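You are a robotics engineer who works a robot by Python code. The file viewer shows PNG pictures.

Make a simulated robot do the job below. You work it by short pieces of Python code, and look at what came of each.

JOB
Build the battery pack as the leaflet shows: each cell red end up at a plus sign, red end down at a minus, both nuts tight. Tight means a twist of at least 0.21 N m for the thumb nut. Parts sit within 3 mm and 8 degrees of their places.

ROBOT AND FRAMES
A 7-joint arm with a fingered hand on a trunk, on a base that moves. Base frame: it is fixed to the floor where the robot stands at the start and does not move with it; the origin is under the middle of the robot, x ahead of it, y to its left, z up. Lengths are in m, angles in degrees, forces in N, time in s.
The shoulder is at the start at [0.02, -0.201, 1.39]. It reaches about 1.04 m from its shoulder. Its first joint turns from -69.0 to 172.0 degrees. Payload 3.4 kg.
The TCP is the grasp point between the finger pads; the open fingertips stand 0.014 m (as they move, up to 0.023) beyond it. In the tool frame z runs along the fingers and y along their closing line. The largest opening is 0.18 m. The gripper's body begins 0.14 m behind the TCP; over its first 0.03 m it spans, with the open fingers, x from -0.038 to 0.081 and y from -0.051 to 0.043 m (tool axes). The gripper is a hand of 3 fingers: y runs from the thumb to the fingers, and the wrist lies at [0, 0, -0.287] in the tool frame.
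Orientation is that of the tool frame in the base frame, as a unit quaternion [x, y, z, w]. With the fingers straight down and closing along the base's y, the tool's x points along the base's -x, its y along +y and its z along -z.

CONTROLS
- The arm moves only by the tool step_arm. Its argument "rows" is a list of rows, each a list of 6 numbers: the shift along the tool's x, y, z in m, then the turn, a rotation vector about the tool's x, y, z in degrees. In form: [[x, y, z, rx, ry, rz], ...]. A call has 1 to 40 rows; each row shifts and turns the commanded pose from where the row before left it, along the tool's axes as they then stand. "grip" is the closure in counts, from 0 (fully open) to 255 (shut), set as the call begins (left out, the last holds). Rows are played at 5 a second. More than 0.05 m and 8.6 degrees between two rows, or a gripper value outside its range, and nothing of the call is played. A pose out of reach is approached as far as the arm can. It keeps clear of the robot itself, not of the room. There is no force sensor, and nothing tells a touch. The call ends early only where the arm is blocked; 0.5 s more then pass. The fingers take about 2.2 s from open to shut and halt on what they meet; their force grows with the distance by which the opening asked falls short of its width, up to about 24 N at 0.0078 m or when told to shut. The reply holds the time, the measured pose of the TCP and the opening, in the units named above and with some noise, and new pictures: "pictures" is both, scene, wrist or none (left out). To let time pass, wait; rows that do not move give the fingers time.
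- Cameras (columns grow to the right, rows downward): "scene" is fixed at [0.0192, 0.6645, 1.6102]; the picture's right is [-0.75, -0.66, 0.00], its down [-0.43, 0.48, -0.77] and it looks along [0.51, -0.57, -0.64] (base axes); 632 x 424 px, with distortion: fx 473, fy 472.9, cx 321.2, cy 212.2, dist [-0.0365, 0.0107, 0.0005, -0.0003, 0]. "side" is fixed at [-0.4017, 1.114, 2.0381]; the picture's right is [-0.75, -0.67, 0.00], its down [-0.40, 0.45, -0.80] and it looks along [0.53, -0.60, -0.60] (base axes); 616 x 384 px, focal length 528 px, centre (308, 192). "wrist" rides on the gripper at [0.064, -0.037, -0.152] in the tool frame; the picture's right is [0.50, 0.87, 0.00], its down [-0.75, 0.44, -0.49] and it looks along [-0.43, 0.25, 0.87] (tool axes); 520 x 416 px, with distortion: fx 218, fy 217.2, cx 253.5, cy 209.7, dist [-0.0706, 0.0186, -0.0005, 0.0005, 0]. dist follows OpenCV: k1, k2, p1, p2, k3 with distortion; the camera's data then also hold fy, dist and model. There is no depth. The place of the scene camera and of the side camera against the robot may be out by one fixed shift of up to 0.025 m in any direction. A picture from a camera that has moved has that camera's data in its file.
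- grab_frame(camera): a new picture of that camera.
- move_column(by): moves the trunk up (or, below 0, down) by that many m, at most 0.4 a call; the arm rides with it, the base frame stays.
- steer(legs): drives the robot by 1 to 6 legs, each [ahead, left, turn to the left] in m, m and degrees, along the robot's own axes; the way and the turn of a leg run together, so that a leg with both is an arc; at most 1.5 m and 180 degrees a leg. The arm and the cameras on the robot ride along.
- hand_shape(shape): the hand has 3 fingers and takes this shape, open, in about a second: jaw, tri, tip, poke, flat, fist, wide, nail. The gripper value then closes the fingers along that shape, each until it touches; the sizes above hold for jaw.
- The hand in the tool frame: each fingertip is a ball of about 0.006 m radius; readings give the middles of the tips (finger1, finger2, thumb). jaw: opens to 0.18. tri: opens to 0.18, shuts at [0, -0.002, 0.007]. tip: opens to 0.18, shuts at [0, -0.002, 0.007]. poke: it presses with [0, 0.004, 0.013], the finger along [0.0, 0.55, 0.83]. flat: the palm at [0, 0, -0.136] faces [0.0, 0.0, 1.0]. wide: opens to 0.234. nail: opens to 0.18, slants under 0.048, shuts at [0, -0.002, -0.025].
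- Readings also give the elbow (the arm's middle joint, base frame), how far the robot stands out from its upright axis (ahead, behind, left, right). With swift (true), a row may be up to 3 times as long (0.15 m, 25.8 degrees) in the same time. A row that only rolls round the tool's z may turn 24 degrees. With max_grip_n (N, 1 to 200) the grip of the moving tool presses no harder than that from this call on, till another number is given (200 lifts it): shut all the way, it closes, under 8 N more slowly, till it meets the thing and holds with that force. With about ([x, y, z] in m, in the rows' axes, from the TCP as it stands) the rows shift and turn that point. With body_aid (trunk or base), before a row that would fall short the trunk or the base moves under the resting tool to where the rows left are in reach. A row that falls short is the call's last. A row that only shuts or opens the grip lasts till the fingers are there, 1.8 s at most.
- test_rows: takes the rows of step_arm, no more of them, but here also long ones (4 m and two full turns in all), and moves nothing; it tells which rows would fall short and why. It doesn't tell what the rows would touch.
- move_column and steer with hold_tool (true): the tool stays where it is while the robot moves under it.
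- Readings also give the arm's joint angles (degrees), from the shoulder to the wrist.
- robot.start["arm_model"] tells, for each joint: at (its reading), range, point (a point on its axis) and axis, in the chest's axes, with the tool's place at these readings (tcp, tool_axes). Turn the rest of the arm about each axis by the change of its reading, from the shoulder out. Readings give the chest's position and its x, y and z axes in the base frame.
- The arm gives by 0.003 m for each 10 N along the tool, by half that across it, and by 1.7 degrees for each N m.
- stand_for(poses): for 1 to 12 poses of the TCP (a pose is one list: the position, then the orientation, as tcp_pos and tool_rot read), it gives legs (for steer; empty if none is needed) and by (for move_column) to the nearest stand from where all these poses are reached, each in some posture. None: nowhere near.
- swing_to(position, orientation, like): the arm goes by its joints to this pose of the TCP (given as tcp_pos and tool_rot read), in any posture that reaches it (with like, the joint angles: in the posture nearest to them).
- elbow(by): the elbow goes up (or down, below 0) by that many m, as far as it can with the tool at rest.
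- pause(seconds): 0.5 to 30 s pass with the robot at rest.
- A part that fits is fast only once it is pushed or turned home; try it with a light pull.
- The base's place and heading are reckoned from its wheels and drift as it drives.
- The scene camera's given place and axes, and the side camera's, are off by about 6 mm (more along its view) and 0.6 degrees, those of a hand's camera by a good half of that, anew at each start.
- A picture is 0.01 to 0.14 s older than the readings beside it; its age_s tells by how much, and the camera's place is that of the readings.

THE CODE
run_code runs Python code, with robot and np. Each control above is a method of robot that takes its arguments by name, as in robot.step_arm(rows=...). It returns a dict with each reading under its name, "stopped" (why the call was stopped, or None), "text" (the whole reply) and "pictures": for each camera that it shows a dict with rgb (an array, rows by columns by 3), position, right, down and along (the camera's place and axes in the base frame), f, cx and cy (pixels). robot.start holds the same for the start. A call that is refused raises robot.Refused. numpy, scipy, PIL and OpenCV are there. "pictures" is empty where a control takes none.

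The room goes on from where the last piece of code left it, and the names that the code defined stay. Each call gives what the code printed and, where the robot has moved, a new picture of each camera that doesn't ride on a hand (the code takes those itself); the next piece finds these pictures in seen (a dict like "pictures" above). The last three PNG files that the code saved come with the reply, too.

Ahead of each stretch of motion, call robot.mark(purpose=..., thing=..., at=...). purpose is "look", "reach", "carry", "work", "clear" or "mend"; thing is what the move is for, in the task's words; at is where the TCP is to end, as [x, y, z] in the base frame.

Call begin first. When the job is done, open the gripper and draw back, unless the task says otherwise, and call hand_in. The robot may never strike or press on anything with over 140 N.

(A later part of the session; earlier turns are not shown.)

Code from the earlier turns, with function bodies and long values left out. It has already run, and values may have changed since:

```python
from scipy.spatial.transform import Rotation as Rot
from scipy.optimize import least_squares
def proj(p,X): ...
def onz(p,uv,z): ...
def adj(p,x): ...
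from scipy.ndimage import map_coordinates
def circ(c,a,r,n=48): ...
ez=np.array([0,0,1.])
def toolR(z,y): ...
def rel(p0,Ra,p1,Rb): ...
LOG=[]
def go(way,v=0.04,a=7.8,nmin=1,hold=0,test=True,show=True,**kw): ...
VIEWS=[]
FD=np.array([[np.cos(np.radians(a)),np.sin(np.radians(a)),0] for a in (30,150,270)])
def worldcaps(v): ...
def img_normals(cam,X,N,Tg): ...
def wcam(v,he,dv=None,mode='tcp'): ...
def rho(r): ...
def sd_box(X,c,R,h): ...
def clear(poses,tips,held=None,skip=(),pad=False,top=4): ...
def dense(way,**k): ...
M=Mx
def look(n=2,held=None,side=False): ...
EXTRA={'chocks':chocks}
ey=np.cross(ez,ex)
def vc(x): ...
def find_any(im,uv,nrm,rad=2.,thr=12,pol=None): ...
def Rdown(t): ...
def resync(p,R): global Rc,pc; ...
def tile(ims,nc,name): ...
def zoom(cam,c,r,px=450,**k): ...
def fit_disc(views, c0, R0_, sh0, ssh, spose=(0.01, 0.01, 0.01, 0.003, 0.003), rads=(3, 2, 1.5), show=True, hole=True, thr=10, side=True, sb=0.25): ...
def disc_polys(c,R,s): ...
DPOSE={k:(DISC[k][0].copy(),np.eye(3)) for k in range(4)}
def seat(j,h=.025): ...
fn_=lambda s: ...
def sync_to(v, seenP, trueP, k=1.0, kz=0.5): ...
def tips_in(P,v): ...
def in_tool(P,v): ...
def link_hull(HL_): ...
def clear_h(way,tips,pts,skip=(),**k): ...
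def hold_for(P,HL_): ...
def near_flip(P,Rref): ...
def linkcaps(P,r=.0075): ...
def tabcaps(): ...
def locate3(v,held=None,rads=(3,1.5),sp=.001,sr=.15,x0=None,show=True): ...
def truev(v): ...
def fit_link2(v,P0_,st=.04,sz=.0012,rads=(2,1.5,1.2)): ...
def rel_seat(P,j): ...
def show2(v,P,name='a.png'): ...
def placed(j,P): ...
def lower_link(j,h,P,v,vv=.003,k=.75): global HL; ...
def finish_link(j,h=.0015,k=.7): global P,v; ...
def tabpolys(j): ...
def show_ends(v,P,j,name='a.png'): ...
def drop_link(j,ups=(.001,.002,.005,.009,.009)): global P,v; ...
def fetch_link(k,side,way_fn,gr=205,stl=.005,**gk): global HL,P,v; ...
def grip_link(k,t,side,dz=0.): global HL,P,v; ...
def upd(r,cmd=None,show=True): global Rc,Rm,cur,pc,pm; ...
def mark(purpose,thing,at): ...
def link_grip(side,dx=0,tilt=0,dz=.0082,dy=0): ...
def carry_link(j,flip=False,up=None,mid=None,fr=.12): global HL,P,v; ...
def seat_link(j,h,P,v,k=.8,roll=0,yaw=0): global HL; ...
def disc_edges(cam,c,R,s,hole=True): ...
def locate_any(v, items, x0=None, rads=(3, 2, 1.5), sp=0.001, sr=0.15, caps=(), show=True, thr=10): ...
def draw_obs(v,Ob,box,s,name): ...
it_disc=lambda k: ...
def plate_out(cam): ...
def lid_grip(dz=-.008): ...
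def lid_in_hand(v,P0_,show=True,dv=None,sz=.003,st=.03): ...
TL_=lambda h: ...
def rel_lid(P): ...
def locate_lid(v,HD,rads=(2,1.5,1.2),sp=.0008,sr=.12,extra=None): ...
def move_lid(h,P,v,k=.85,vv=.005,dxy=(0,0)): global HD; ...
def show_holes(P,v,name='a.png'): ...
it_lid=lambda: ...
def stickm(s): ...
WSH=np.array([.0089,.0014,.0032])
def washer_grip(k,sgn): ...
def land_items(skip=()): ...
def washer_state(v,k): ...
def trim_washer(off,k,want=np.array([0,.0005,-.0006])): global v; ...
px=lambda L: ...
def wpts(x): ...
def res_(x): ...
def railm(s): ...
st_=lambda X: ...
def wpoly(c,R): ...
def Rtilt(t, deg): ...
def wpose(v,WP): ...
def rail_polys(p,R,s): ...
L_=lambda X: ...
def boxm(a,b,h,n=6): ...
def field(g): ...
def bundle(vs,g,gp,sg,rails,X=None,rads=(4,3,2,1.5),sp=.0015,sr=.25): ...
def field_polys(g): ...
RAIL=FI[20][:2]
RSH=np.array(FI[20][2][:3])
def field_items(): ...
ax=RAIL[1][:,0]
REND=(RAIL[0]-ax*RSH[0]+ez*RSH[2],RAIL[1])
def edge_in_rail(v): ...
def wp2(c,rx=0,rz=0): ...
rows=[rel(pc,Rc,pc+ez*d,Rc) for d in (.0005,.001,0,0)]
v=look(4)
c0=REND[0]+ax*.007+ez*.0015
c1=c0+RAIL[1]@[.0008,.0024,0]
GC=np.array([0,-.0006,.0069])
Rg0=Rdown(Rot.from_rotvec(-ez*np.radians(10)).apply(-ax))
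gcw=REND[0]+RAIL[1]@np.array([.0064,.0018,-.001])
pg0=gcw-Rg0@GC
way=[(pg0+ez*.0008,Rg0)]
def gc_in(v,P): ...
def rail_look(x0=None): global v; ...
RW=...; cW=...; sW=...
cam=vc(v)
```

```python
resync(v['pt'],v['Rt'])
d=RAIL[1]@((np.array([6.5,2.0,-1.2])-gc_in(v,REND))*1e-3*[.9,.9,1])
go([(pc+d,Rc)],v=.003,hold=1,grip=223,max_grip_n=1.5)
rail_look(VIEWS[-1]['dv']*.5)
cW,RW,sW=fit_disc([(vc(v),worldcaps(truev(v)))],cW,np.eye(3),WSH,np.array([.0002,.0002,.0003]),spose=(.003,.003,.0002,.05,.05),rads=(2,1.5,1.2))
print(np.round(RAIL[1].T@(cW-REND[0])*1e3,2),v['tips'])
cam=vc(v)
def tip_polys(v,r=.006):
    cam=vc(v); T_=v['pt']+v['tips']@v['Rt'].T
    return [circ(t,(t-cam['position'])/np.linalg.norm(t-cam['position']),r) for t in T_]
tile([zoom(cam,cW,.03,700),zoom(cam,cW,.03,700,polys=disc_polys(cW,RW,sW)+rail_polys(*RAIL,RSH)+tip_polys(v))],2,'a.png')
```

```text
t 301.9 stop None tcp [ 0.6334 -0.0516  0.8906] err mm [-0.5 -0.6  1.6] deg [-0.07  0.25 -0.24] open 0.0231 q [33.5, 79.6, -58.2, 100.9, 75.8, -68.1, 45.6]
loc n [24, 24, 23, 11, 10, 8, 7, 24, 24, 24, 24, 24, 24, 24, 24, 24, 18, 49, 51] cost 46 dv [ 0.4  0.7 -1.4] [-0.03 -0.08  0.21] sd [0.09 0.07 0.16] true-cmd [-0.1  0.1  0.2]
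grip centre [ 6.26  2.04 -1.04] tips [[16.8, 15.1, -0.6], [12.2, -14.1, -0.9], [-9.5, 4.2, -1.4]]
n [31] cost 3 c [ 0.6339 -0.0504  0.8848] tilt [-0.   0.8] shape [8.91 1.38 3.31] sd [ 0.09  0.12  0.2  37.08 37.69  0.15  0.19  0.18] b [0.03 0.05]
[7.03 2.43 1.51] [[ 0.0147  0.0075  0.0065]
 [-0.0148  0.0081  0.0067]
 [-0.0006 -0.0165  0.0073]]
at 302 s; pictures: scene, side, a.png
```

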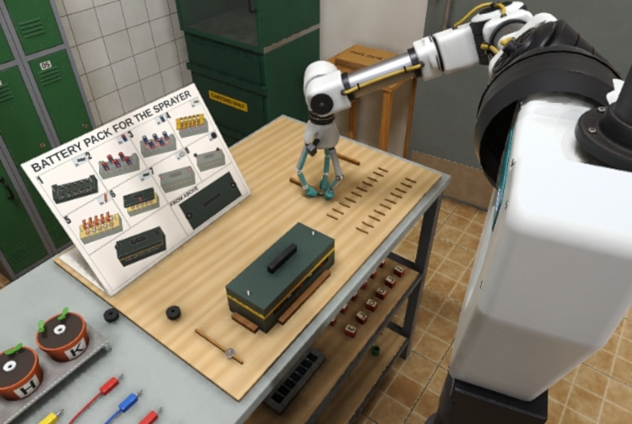

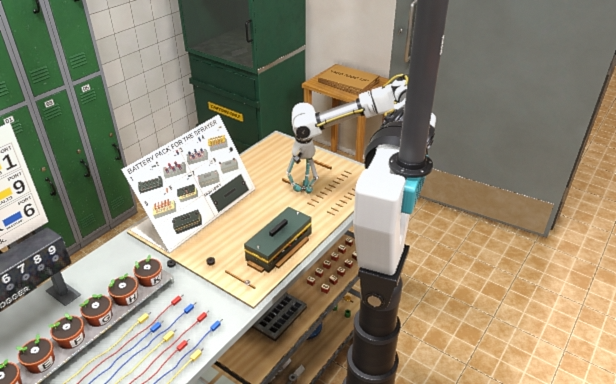

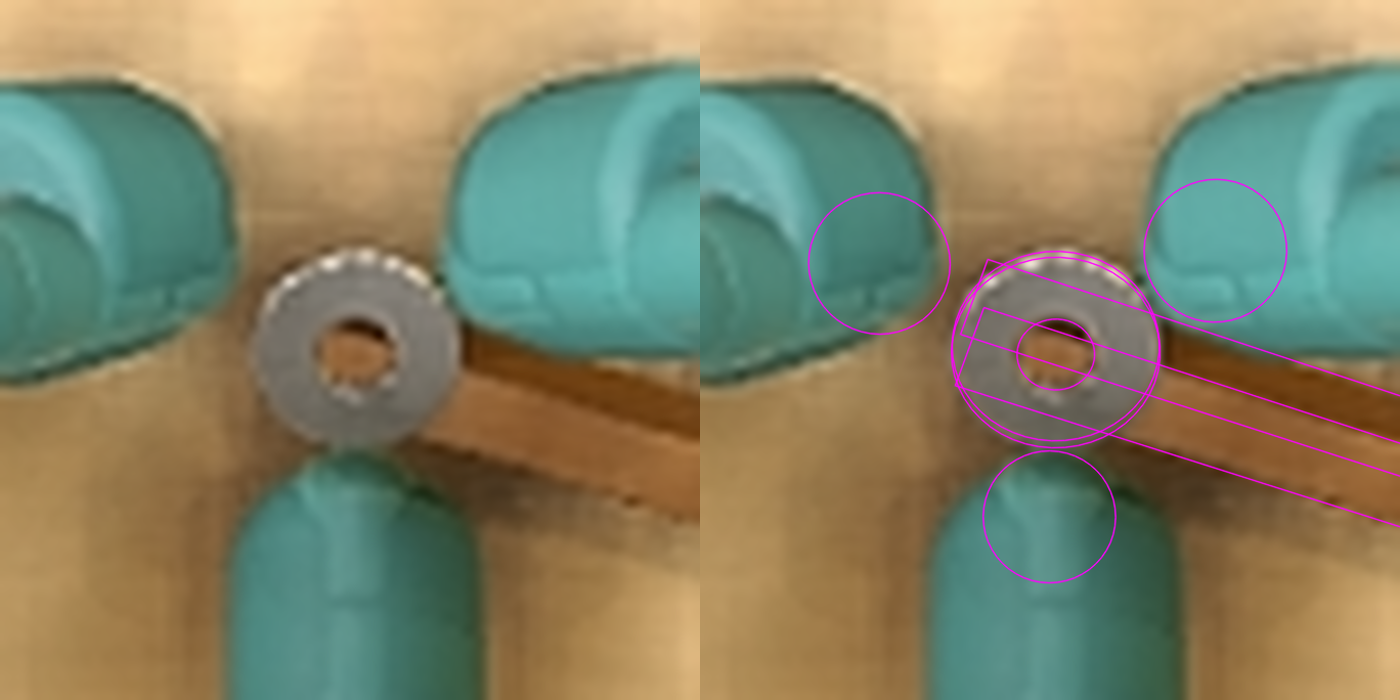

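```python
resync(v['pt'],v['Rt'])
r=upd(robot.step_arm(rows=[[0]*6],grip=232,max_grip_n=1.5),(pc,Rc))
rail_look(VIEWS[-1]['dv']*.7)
print(v['tips'])
cam=vc(v)
try:
    cW2,RW2,sW=fit_disc([(vc(v),worldcaps(truev(v)))],cW,np.eye(3),WSH,np.array([.0001,.0002,.0002]),spose=(.003,.003,.001,.2,.2),rads=(2,1.5,1.2))
    print(np.round(RAIL[1].T@(cW2-REND[0])*1e3,2))
except Exception as e: print(e); cW2,RW2=cW,RW
tile([zoom(cam,cW,.03,700),zoom(cam,cW,.03,700,polys=disc_polys(cW2,RW2,sW)+rail_polys(*RAIL,RSH)+tip_polys(v))],2,'a.png')
```

```text
t 303.1 stop None tcp [ 0.6334 -0.0517  0.8905] err mm [-0.4 -0.8  1.3] deg [ 0.03  0.08 -0.21] open 0.0168 q [33.5, 79.6, -58.2, 100.9, 75.8, -68.1, 45.6]
loc n [24, 24, 24, 10, 9, 7, 5, 24, 24, 24, 24, 24, 24, 24, 24, 24, 20, 32, 51] cost 43 dv [ 0.4  0.7 -1.4] [-0.04 -0.1   0.22] sd [0.09 0.07 0.16] true-cmd [ 0.  -0.1 -0.1]
grip centre [ 6.28  1.94 -1.12] tips [[13.5, 9.7, 0.1], [10.8, -9.7, -1.2], [-7.9, 4.8, -1.7]]
[[ 0.0089  0.0052  0.0057]
 [-0.0107  0.0059  0.007 ]
 [ 0.0003 -0.0151  0.0075]]
n [11] cost 9 c [ 0.6332 -0.0521  0.8849] tilt [ 0.6 -6. ] shape [8.91 1.4  3.12] sd [  0.28   0.53   0.98 109.22 113.39   0.1    0.2    0.18] b [ 0.04 -0.1 ]
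[6.14 0.84 1.58]
at 303 s; pictures: scene, side, a.png
```

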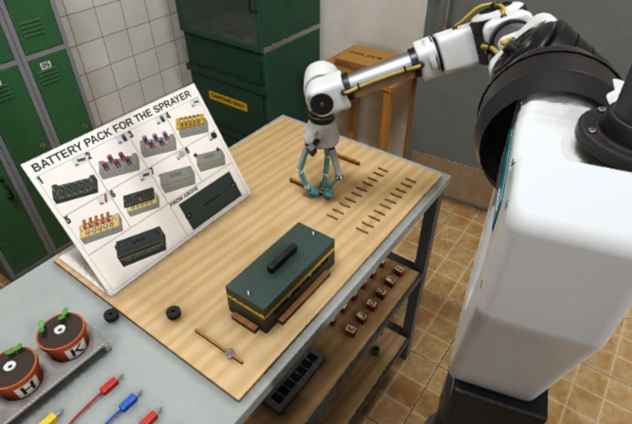

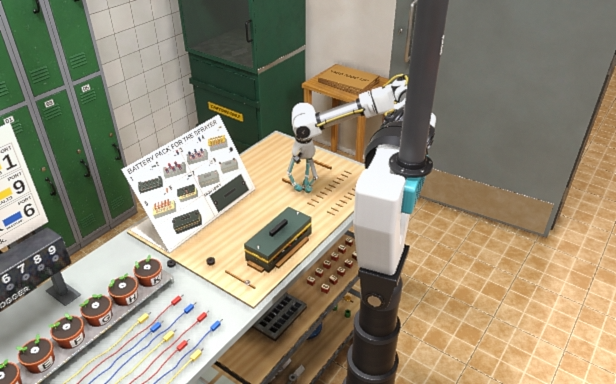

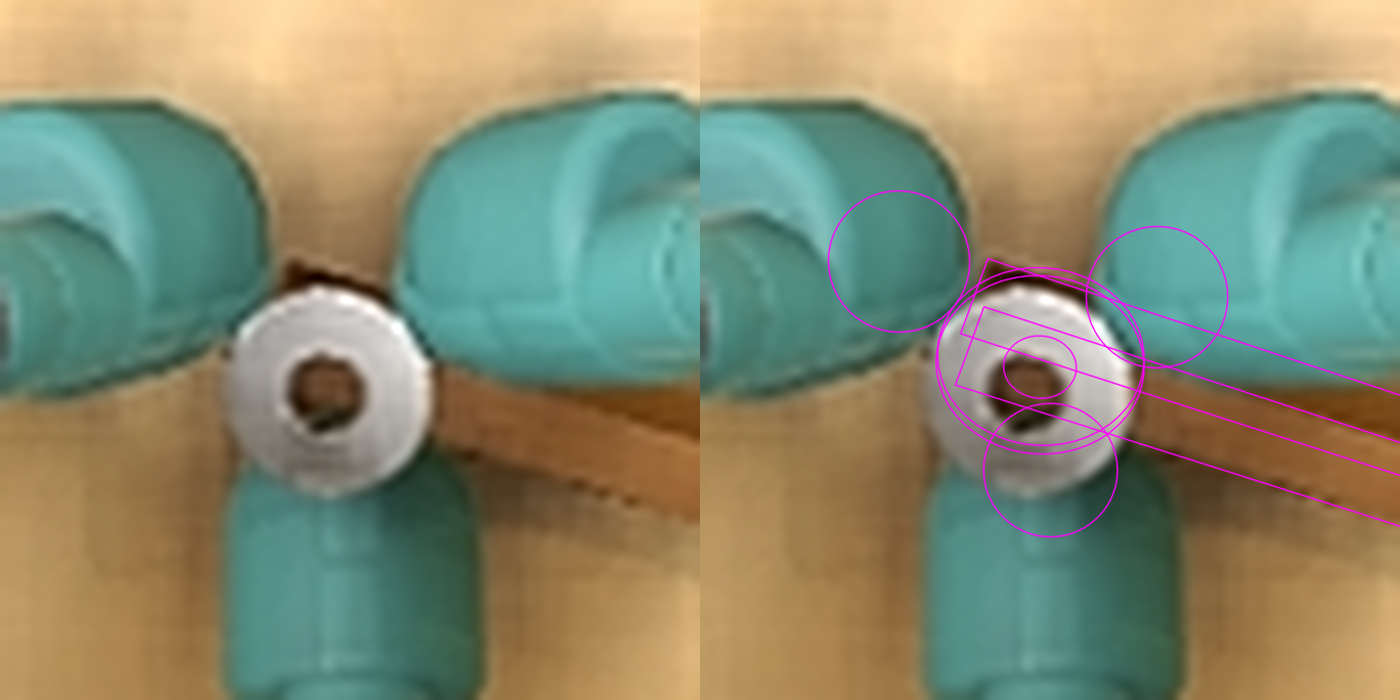

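```python
v=look(6,side=True); locate_any(v,field_items(),x0=VIEWS[-2]['dv'],rads=(1.5,1.3),thr=10,sp=.0015,sr=.25)
cam=vc(v); s=adj(v['s'],M.d['sc'])
tile([zoom(cam,cW,.02,800),zoom(s,cW,.03,800)],2,'a.png')
print(proj(cam,cW),v['tips'])
```

```text
loc n [24, 24, 24, 10, 9, 7, 5, 24, 24, 24, 24, 24, 24, 24, 24, 24, 20, 32, 51] cost 43 dv [ 0.5  0.7 -1.4] [-0.04 -0.11  0.22] sd [0.09 0.07 0.16] true-cmd [ 0.  -0.1 -0.1]
[253.1315 191.9531] [[ 0.0089  0.0052  0.0057]
 [-0.0107  0.0059  0.007 ]
 [ 0.0003 -0.0151  0.0075]]
at 303 s; pictures: a.png
```

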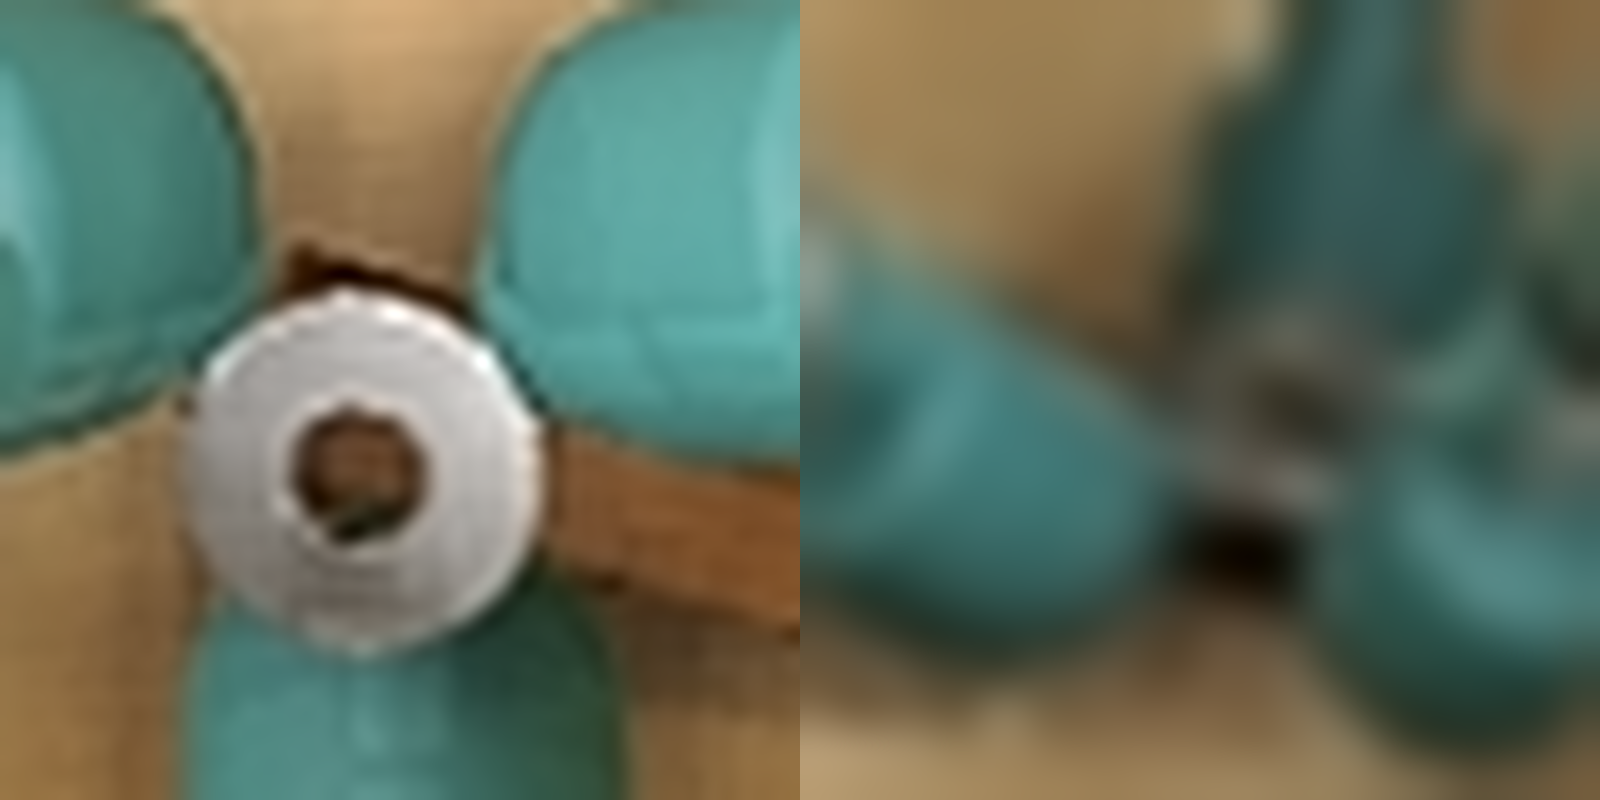

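```python
def fit_tilted(v,c0,R0_,zs=.003,show=True):
    cam=vc(v); x=np.zeros(5); th=np.linspace(0,2*np.pi,48,endpoint=False); U=np.c_[np.cos(th),np.sin(th),0*th]
    un=lambda x:(c0+x[:3],Rot.from_rotvec(R0_@np.r_[x[3:5],0]).as_matrix()@R0_)
    def P_(x,r,out):
        c,R=un(x); o=R.T@(cam['position']-c); f=((U@o)*out>0)*1.  # silhouette: near side bottom rim (outer), far side (hole)
        return c+(r*U-np.outer(f*.0015-.00075,ez))@R.T,U@R.T,R
    for rad in (3,2,1.5,1.2):
        Ob=[]
        for r_,out,sg in ((.009,1,.35),(.0032,-1,.6)):
            X,N,R=P_(x,r_,out); uv,nr=img_normals(cam,X,N,np.cross(R[:,2],N)); e,g,_=find_any(cam['rgbf'],uv,nr,min(rad,2) if out<0 else rad,10); Ob.append((r_,out,g,e,nr,sg))
        def rs(y):
            return np.r_[np.concatenate([rho(((proj(cam,P_(y,r_,out)[0])-e)*nr).sum(1)[g]/sg+y[5]/sg) for r_,out,g,e,nr,sg in Ob]),y[:3]/zs,y[3:5]/.4,y[5]/.15]
        o=least_squares(rs,np.r_[x,0],x_scale='jac'); x=o.x[:5]
    c,R=un(x); sd=np.sqrt(np.diag(np.linalg.inv(o.jac.T@o.jac)))
    if show: print('cost %.0f'%o.cost,'in tool',np.round(v['Rt'].T@(c-v['pt'])*1e3,2),'normal in tool',np.round(v['Rt'].T@R[:,2],2),'tilt %.1f'%np.degrees(np.arccos(R[2,2])),'sd',np.round(sd[:3]*1e3,2),np.round(np.degrees(sd[3:5]),1))
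    return c,R
u=proj(cam,cW)+np.array([363-400,474-400])/800*2*int(.02*cam['f']/np.linalg.norm(cW-cam['position']))
for z0 in (.003,.005):
    c0=onz(cam,u,REND[0][2]+z0); n=cam['position']-c0; n/=np.linalg.norm(n); n=n*.8+ez*.2
    cT,RT=fit_tilted(v,c0,toolR(n,ey))
    print(np.round(RAIL[1].T@(cT-REND[0])*1e3,2))
tile([zoom(cam,cW,.02,800,polys=wpoly(cT,RT)+tip_polys(v)),zoom(s,cW,.03,800,polys=wpoly(cT,RT)+rail_polys(*RAIL,RSH))],2,'a.png')
```

```text
cost 17 in tool [-3.59 -0.33  3.9 ] normal in tool [ 0.39 -0.2  -0.9 ] tilt 25.9 sd [0.07 0.   0.16] [4.4 4.3]
[ 5.94 -1.64  1.88]
cost 17 in tool [-4.73  0.22  6.47] normal in tool [ 0.4  -0.21 -0.89] tilt 26.4 sd [0.33 0.76 1.75] [5.2 0. ]
[ 6.28 -2.85 -0.69]
at 303 s; pictures: a.png
```

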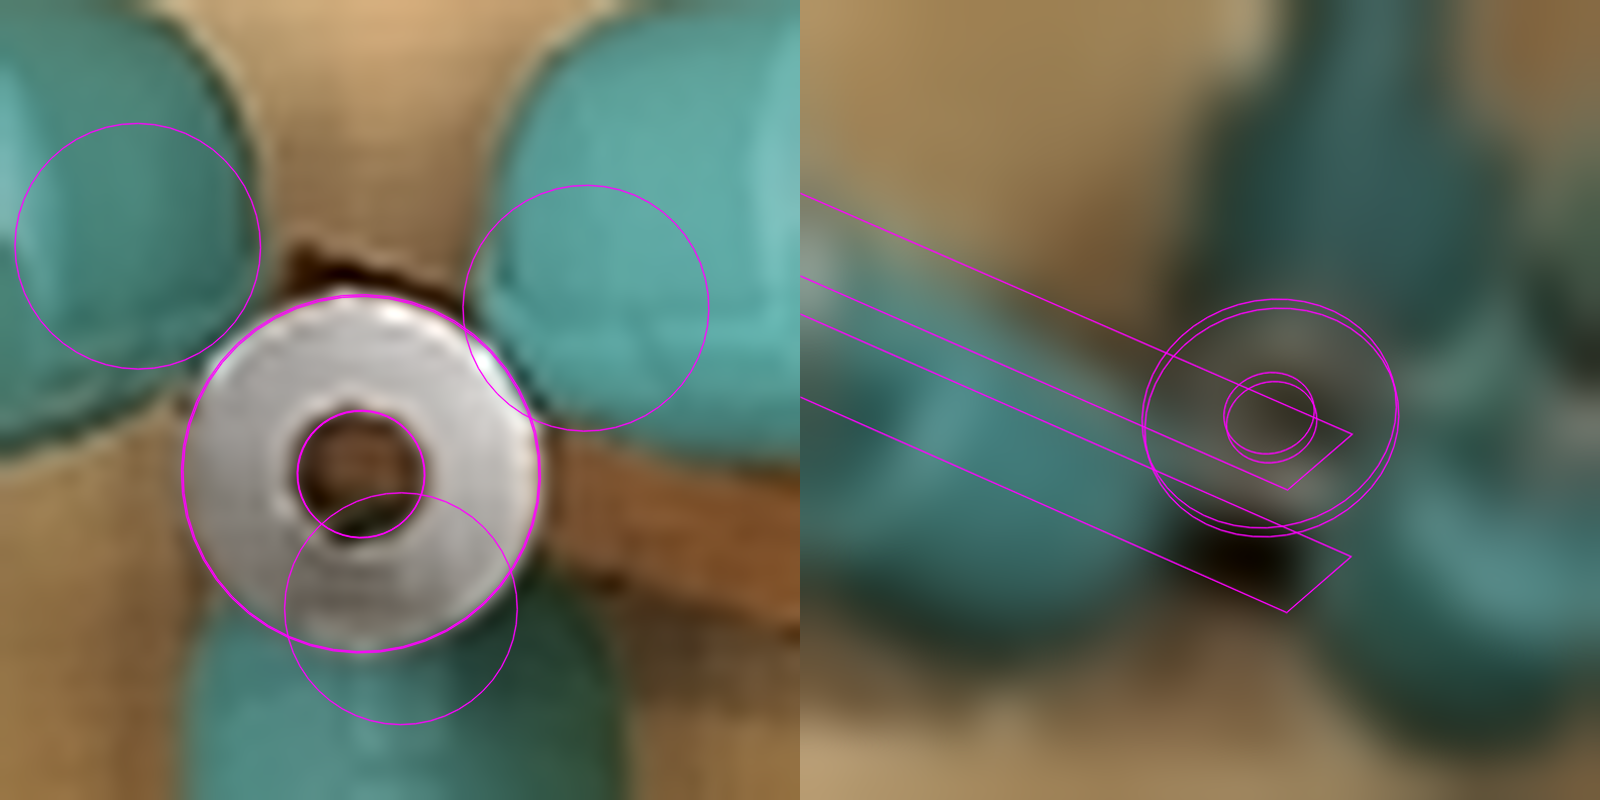

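```python
resync(v['pt'],v['Rt'])
mark('mend','washer',pc-ez*.003)
go([(pc-ez*.003,Rc)],v=.0011)
rail_look(VIEWS[-1]['dv']*.7)
print(v['tips'])
cam=vc(v); s=adj(v['s'],M.d['sc'])
tile([zoom(cam,cW,.02,800),zoom(cam,cW,.02,800,polys=tip_polys(v)+rail_polys(*RAIL,RSH))],2,'a.png')
```

```text
t 304.4 stop None tcp [ 0.6347 -0.0515  0.8881] err mm [ 0.8 -0.5  2. ] deg [ 0.04  0.11 -0.22] open 0.0168 q [33.4, 79.3, -58.2, 100.5, 75.7, -68.0, 45.5]
loc n [24, 24, 23, 10, 7, 7, 24, 24, 24, 24, 24, 24, 24, 24, 24, 23, 41, 51] cost 43 dv [-0.9  0.8 -1.5] [-0.01 -0.08  0.21] sd [0.09 0.07 0.15] true-cmd [-0.1  0.3  0.5]
grip centre [ 6.26  2.22 -3.66] tips [[15.8, 12.5, -4.1], [12.7, -11.6, -3.8], [-8.2, 4.6, -4.7]]
[[ 0.0118  0.007   0.0074]
 [-0.0125  0.0082  0.007 ]
 [-0.0002 -0.0152  0.008 ]]
at 304 s; pictures: scene, side, a.png
```

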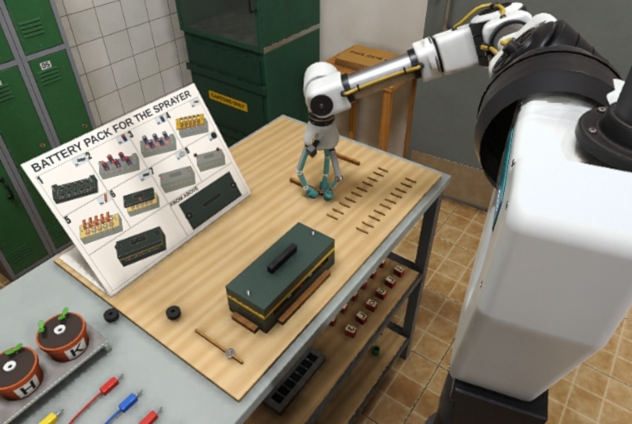

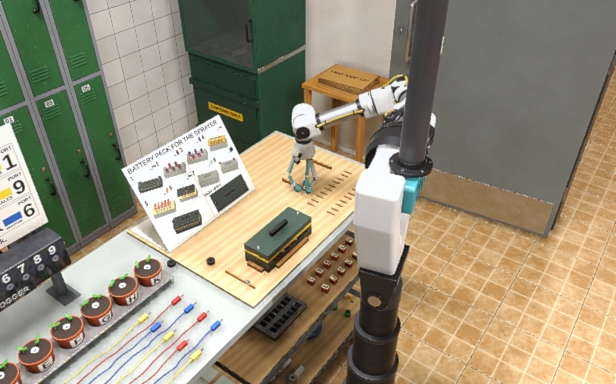

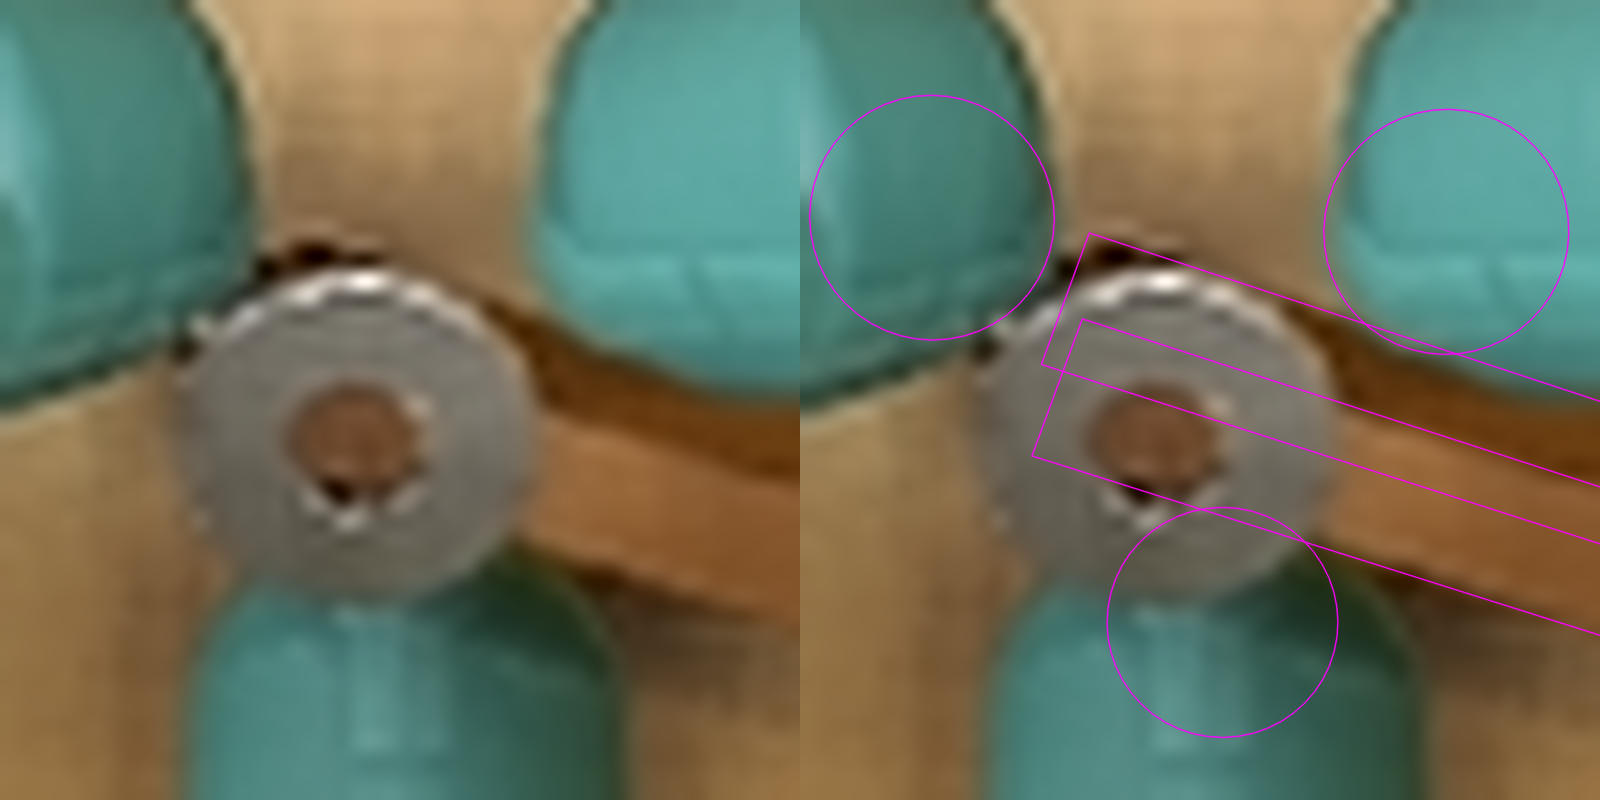

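```python
def fit_w(v,c0,R0_,zs=.0003,ts=.1,show=True):
    # c0: middle of the washer
    cam=vc(v); x=np.zeros(6); th=np.linspace(0,2*np.pi,48,endpoint=False); U=np.c_[np.cos(th),np.sin(th),0*th]
    un=lambda x:(c0+x[:3],Rot.from_rotvec(R0_@np.r_[x[3:5],0]).as_matrix()@R0_)
    def P_(x,r,f):
        c,R=un(x); return c+(r*U-np.outer(f*.0015-.00075,ez))@R.T,U@R.T,R
    for rad in (2.5,1.5,1.2):
        Ob=[]; c,R=un(x); o=R.T@(cam['position']-c); near=(U@o)>0
        for r_,f,sg,m in ((.009,near*1.,.3,near|True),(.0032,near*0.,.6,near)):
            X,N,R=P_(x,r_,f); uv,nr=img_normals(cam,X,N,np.cross(R[:,2],N)); e,g,_=find_any(cam['rgbf'],uv,nr,min(rad,1.5) if r_<.005 else rad,8); Ob.append((r_,f,g&m,e,nr,sg))
        def rs(y):
            return np.r_[np.concatenate([rho((((proj(cam,P_(y,r_,f)[0])-e)*nr).sum(1)[g]+y[5])/sg) for r_,f,g,e,nr,sg in Ob]),y[:2]/.003,y[2]/zs,y[3:5]/ts,y[5]/.15]
        o_=least_squares(rs,x,x_scale=[1e-4]*3+[.02,.02,.1],diff_step=None); x=o_.x
    c,R=un(x); sd=np.sqrt(np.diag(np.linalg.inv(o_.jac.T@o_.jac)))
    if show: print('n',[int(q[2].sum()) for q in Ob],'cost %.0f'%o_.cost,'in tool',np.round(v['Rt'].T@(c-v['pt'])*1e3,2),'normal in tool',np.round(v['Rt'].T@R[:,2],2),'tilt %.1f'%np.degrees(np.arccos(R[2,2])),'sd',np.round(sd[:3]*1e3,2),np.round(np.degrees(sd[3:5]),1))
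    return c,R
cT,RT=fit_w(v,REND[0]+RAIL[1]@[.006,-.001,.001],np.eye(3))
print(np.round(RAIL[1].T@(cT-REND[0])*1e3,2),np.round(RAIL[1].T@RT[:,2],2))
tile([zoom(cam,cW,.02,800,polys=wpoly(cT,RT))],2,'a.png')
```

```text
n [42, 24] cost 15 in tool [-3.04 -0.92  2.3 ] normal in tool [-0.04  0.02 -1.  ] tilt 2.7 sd [0.08 0.15 0.3 ] [1.6 1.8]
[ 5.42 -0.73  0.94] [ 0.01 -0.05  1.  ]
at 304 s; pictures: a.png
```

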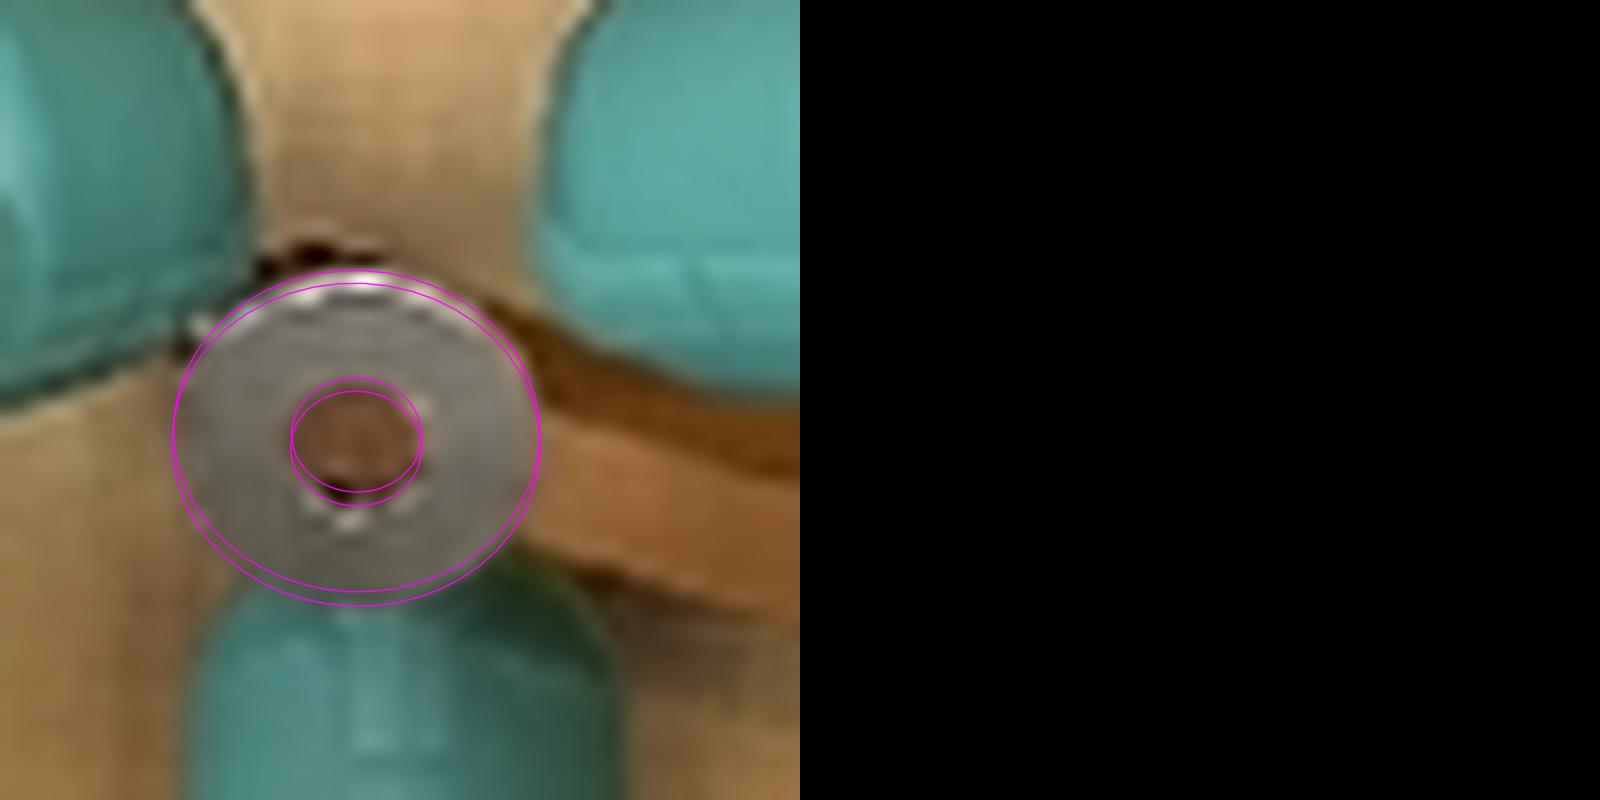

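```python
resync(v['pt'],v['Rt'])
cWr=np.array([5.45,-.8,-3.7])
Rg0=Rdown(-ax)
pg0=REND[0]+RAIL[1]@cWr*1e-3-Rg0@GC
mark('mend','washer',pg0)
go([(pg0,Rg0)],v=.002,a=4)
def wlook(c0,zs=.0002,ts=.05):
    global cT,RT,cam
    rail_look(VIEWS[-1]['dv']*.6)
    cT,RT=fit_w(v,c0,np.eye(3),zs,ts); cam=vc(v)
    print('washer',np.round(RAIL[1].T@(cT-REND[0])*1e3,2),np.round(RAIL[1].T@RT[:,2],2),'tips tool',v['tips'].tolist())
    tile([zoom(cam,cT,.022,700),zoom(cam,cT,.022,700,polys=wpoly(cT,RT)+tip_polys(v)+rail_polys(*RAIL,RSH))],2,'a.png')
wlook(REND[0]+RAIL[1]@[.00545,-.0008,.00075])
```

```text
t 305.7 stop None tcp [ 0.6344 -0.0528  0.8878] err mm [1.1 0.9 1.3] deg [ 0.16  0.01 -0.28] open 0.0175 q [33.3, 79.6, -58.3, 100.5, 75.7, -67.6, 35.5]
loc n [24, 24, 24, 13, 24, 24, 24, 24, 24, 24, 24, 24, 24, 53, 56] cost 37 dv [-0.5 -0.4 -1.3] [-0.04 -0.    0.06] sd [0.1  0.07 0.17] true-cmd [0.7 0.5 0. ]
grip centre [ 6.15 -0.34 -3.69] tips [[14.4, 12.9, -3.9], [13.9, -12.4, -3.9], [-8.0, -0.2, -3.8]]
n [48, 24] cost 15 in tool [-1.11  0.17  2.49] normal in tool [-0.06  0.02 -1.  ] tilt 4.0 sd [0.08 0.1  0.2 ] [1.3 1.3]
washer [ 6.92 -1.46  0.72] [ 0.02 -0.07  1.  ] tips tool [[0.0133, 0.0076, 0.0071], [-0.012, 0.0072, 0.0071], [0.0001, -0.0148, 0.007]]
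at 306 s; pictures: scene, side, a.png
```

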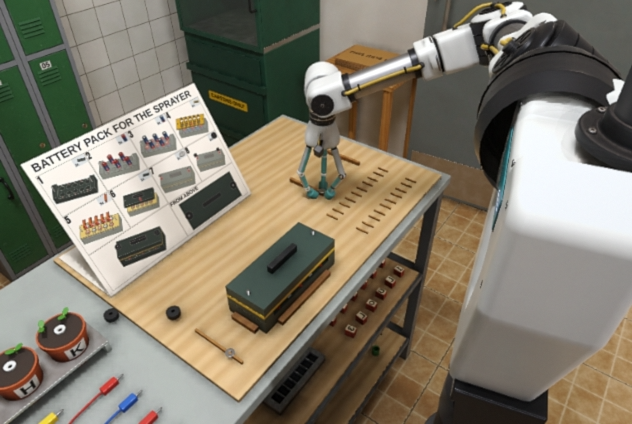

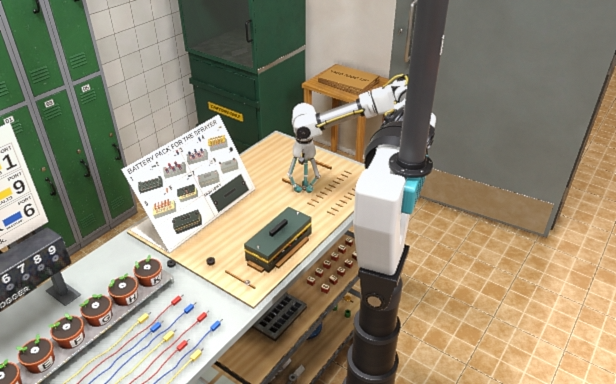

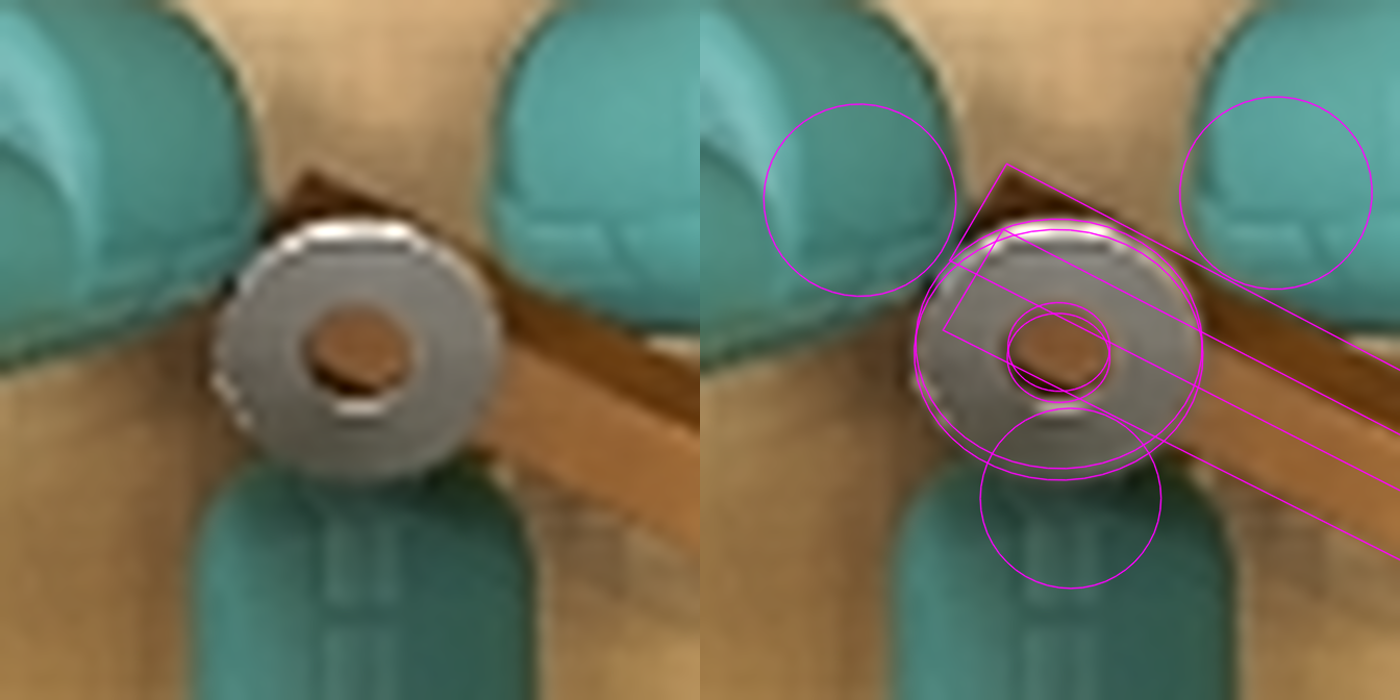

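```python
resync(v['pt'],v['Rt'])
r=upd(robot.step_arm(rows=[[0]*6],grip=226,max_grip_n=1),(pc,Rc))
wlook(cT*[1,1,0]+ez*(REND[0][2]+.00075))
```

```text
t 306.4 stop None tcp [ 0.6336 -0.0544  0.8876] err mm [-0.3 -1.2  1.1] deg [ 0.03  0.17 -0.06] open 0.0212 q [33.2, 79.5, -58.4, 100.5, 75.7, -67.7, 35.5]
loc n [24, 24, 24, 13, 24, 24, 24, 24, 24, 24, 24, 24, 24, 58, 56] cost 42 dv [-0.5  0.5 -1.6] [-0.13 -0.1   0.03] sd [0.09 0.07 0.16] true-cmd [-0.8 -0.7 -0.5]
grip centre [ 5.28 -0.98 -4.2 ] tips [[12.6, 13.1, -4.4], [13.6, -15.0, -4.1], [-10.3, -0.7, -4.3]]
n [48, 24] cost 17 in tool [-0.45  0.9   1.98] normal in tool [-0.04  0.02 -1.  ] tilt 2.5 sd [0.08 0.1  0.2 ] [1.4 1.4]
washer [ 6.78 -1.44  0.71] [ 0.02 -0.04  1.  ] tips tool [[0.0141, 0.0067, 0.0071], [-0.014, 0.0078, 0.0068], [0.0002, -0.0162, 0.007]]
at 306 s; pictures: scene, side, a.png
```

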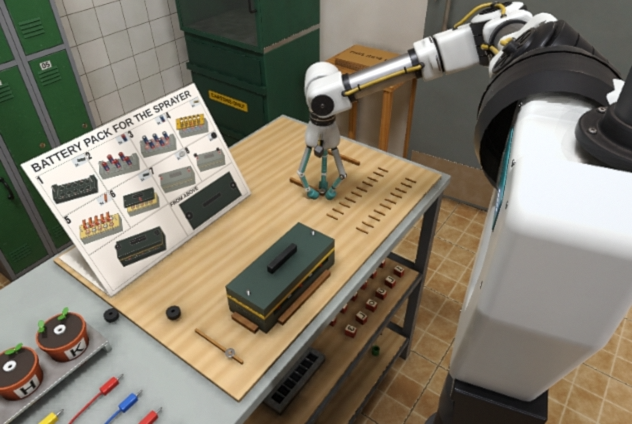

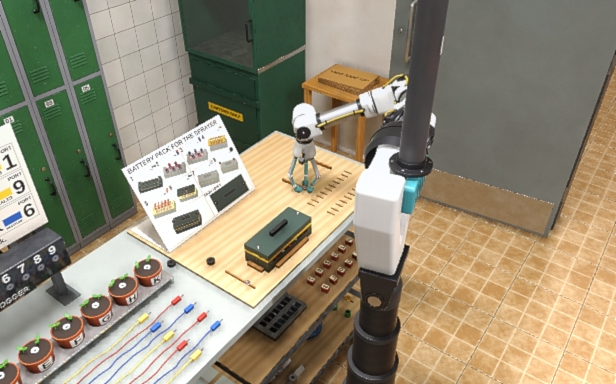

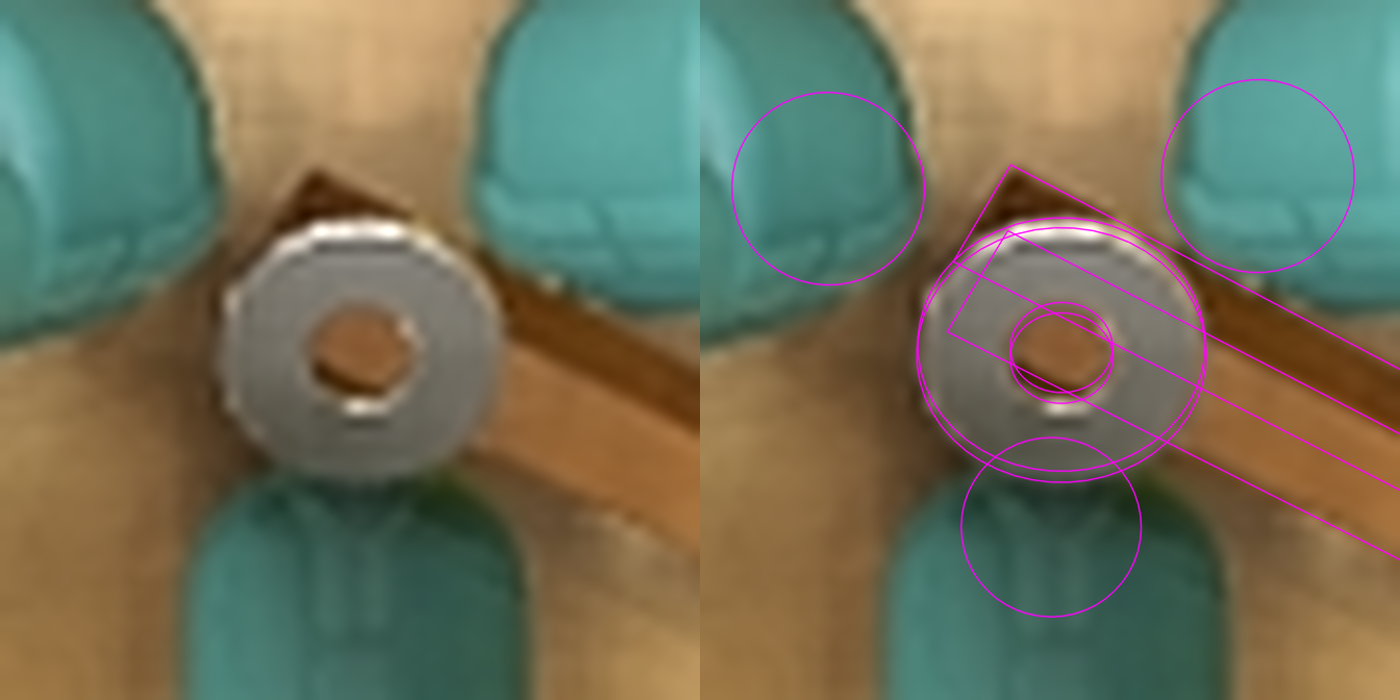

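```python
from scipy.optimize import minimize
def teal(w):
    im=w['w']['rgbf'].astype(np.float32)+3; a=(im[...,1]+im[...,2]-2*im[...,0])/im.sum(2)
    return np.clip((a+.08)/.3,0,1)
def toolcam(w): return wcam(dict(w,p=np.zeros(3),R=np.eye(3)),M.d['he'],None)
tc=toolcam(v)
ref=[w for w in VIEWS if abs(w['t']-301.9)<.05][0]
def tip_rho(w,ref=ref,rho0=16.6):
    A_=teal(ref); B_=teal(w); out=[]
    for i in range(3):
        X0=np.array([0,-.0006,.007])+FD[i]*rho0*1e-3; u0=proj(tc,X0)
        yy,xx=np.mgrid[-16:17,-16:17]; d_=proj(tc,X0+FD[i]*.001)-u0; dn=d_/np.linalg.norm(d_)
        along=xx*dn[0]+yy*dn[1]; m=(np.hypot(xx,yy)<13)&(along<4)
        a=map_coordinates(A_,[u0[1]+yy[m],u0[0]+xx[m]],order=1)
        t_=np.cross(FD[i],[0,0,1.])
        def f(x):
            u=proj(tc,X0+FD[i]*x[0]*1e-3+t_*x[1]*1e-3); return np.minimum((map_coordinates(B_,[u[1]+yy[m],u[0]+xx[m]],order=1)-a)**2,.3).mean()
        r0=np.hypot(*(w['tips'][i][:2]-[0,-.0006]))*1e3-rho0
        best=min((minimize(f,[r0+s_,0],method='Nelder-Mead',options=dict(xatol=.02,fatol=1e-5,initial_simplex=np.array([[r0+s_,0],[r0+s_+.5,0],[r0+s_,.5]]))) for s_ in (-1,1)),key=lambda o:o.fun)
        out.append((rho0+best.x[0],best.x[1],best.fun))
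    return np.array(out)
for w in VIEWS[-22:]:
    if w['t']>282 and not 290<w['t']<298:
        o=tip_rho(w); op=[l['opening'] for l in LOG if abs(l['time']-w['t'])<.01][-1]
        print(w['t'],op,'pic',np.round(o[:,0],1),np.round(o[:,1],1),np.round(o[:,2],3),'read',np.round(np.hypot(w['tips'][:,0],w['tips'][:,1]+.0006)*1e3,1))
```

```text
282.3 0.0297 pic [23.3 20.9 21. ] [ 0.5  1.  -0.8] [0.009 0.005 0.011] read [21.6 21.4 21.6]
283.5 0.0297 pic [22.9 20.3 20.4] [ 0.4  0.9 -0.6] [0.005 0.004 0.006] read [21.6 21.4 21.6]
284.2 0.0297 pic [22.9 20.3 20.4] [ 0.3  0.9 -0.5] [0.005 0.005 0.002] read [21.6 21.4 21.6]
285.7 0.011 pic [8.6 6.4 9.5] [-1.3  2.3 -2.4] [0.058 0.105 0.047] read [7.4 6.5 7.7]
285.7 0.011 pic [8.6 6.4 9.5] [-1.3  2.3 -2.2] [0.058 0.105 0.047] read [7.4 6.5 7.7]
287.4 0.0093 pic [13.3 11.3 10.8] [ 0.8  0.8 -0.3] [0.005 0.005 0.002] read [11.5 12.6 11.4]
287.4 0.0093 pic [13.3 11.3 10.8] [ 0.8  0.8 -0.3] [0.005 0.005 0.002] read [11.5 12.6 11.4]
288.4 0.0093 pic [13.3 11.  10.7] [ 0.7  0.5 -0.3] [0.005 0.005 0.002] read [11.5 12.6 11.4]
288.4 0.0093 pic [13.3 11.2 10.7] [ 0.7  0.5 -0.3] [0.004 0.004 0.002] read [11.5 12.6 11.4]
299.3 0.0423 pic [28.4 27.3 25.8] [-0.4  0.4 -0.4] [0.004 0.003 0.004] read [27.6 28.5 26.9]
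300.8 0.0423 pic [28.1 27.  26.3] [-0.4  0.  -0.3] [0.003 0.002 0.001] read [27.6 28.5 26.9]
301.9 0.0231 pic [16.6 16.6 16.6] [ 0. -0. -0.] [0. 0. 0.] read [16.8 17.2 15.9]
303.1 0.0168 pic [11.8 17.5 13.2] [-0.4  5.6  0.1] [0.004 0.046 0.007] read [10.6 12.5 14.5]
303.1 0.0168 pic [11.8 17.5 13.2] [-0.4  5.6  0.1] [0.004 0.046 0.007] read [10.6 12.5 14.5]
304.4 0.0168 pic [15.  15.5 14. ] [-0.1 -0.5 -0.2] [0.003 0.039 0.002] read [14.  15.3 14.6]
305.7 0.0175 pic [16.4 15.2 12.9] [-0.6 -0.7  0.1] [0.003 0.037 0.004] read [15.6 14.3 14.2]
306.4 0.0212 pic [16.8 16.4 15. ] [ 0.6 -0.4  0. ] [0.003 0.023 0.001] read [15.9 16.3 15.6]
at 306 s; pictures: none, as the robot has not moved
```

```python
resync(v['pt'],v['Rt'])
Rg0=Rdown(Rot.from_rotvec(ez*np.radians(6)).apply(-ax))
pg0=REND[0]+RAIL[1]@np.array([6.5,-1.3,-4.1])*1e-3-Rg0@GC
mark('mend','washer',pg0)
go([(pg0,Rg0)],v=.002,a=4,hold=2)
wlook(cT*[1,1,0]+ez*(REND[0][2]+.00075))
```

```text
t 307.4 stop None tcp [ 0.6345 -0.0536  0.8863] err mm [0.2 0.4 0.2] deg [0.23 0.11 0.06] open 0.0221 q [33.4, 79.3, -58.3, 100.1, 75.9, -68.0, 28.9]
loc n [30, 24, 24, 18, 14, 24, 24, 24, 24, 24, 24, 22, 22, 67, 69] cost 46 dv [-0.7 -0.4 -0.3] [-0.26  0.09 -0.05] sd [0.08 0.06 0.16] true-cmd [-0.6  0.  -0.1]
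grip centre [ 5.9  -1.24 -4.24] tips [[13.1, 14.6, -5.0], [16.2, -15.4, -4.5], [-9.6, -2.7, -4.3]]
n [48, 24] cost 14 in tool [-0.26 -0.01  1.94] normal in tool [-0.03  0.02 -1.  ] tilt 2.2 sd [0.08 0.09 0.2 ] [1.4 1.4]
washer [ 6.53 -1.44  0.71] [ 0.03 -0.03  1.  ] tips tool [[0.015, 0.0082, 0.0076], [-0.0152, 0.0082, 0.0071], [0.0002, -0.0162, 0.007]]
at 307 s; pictures: scene, side, a.png
```

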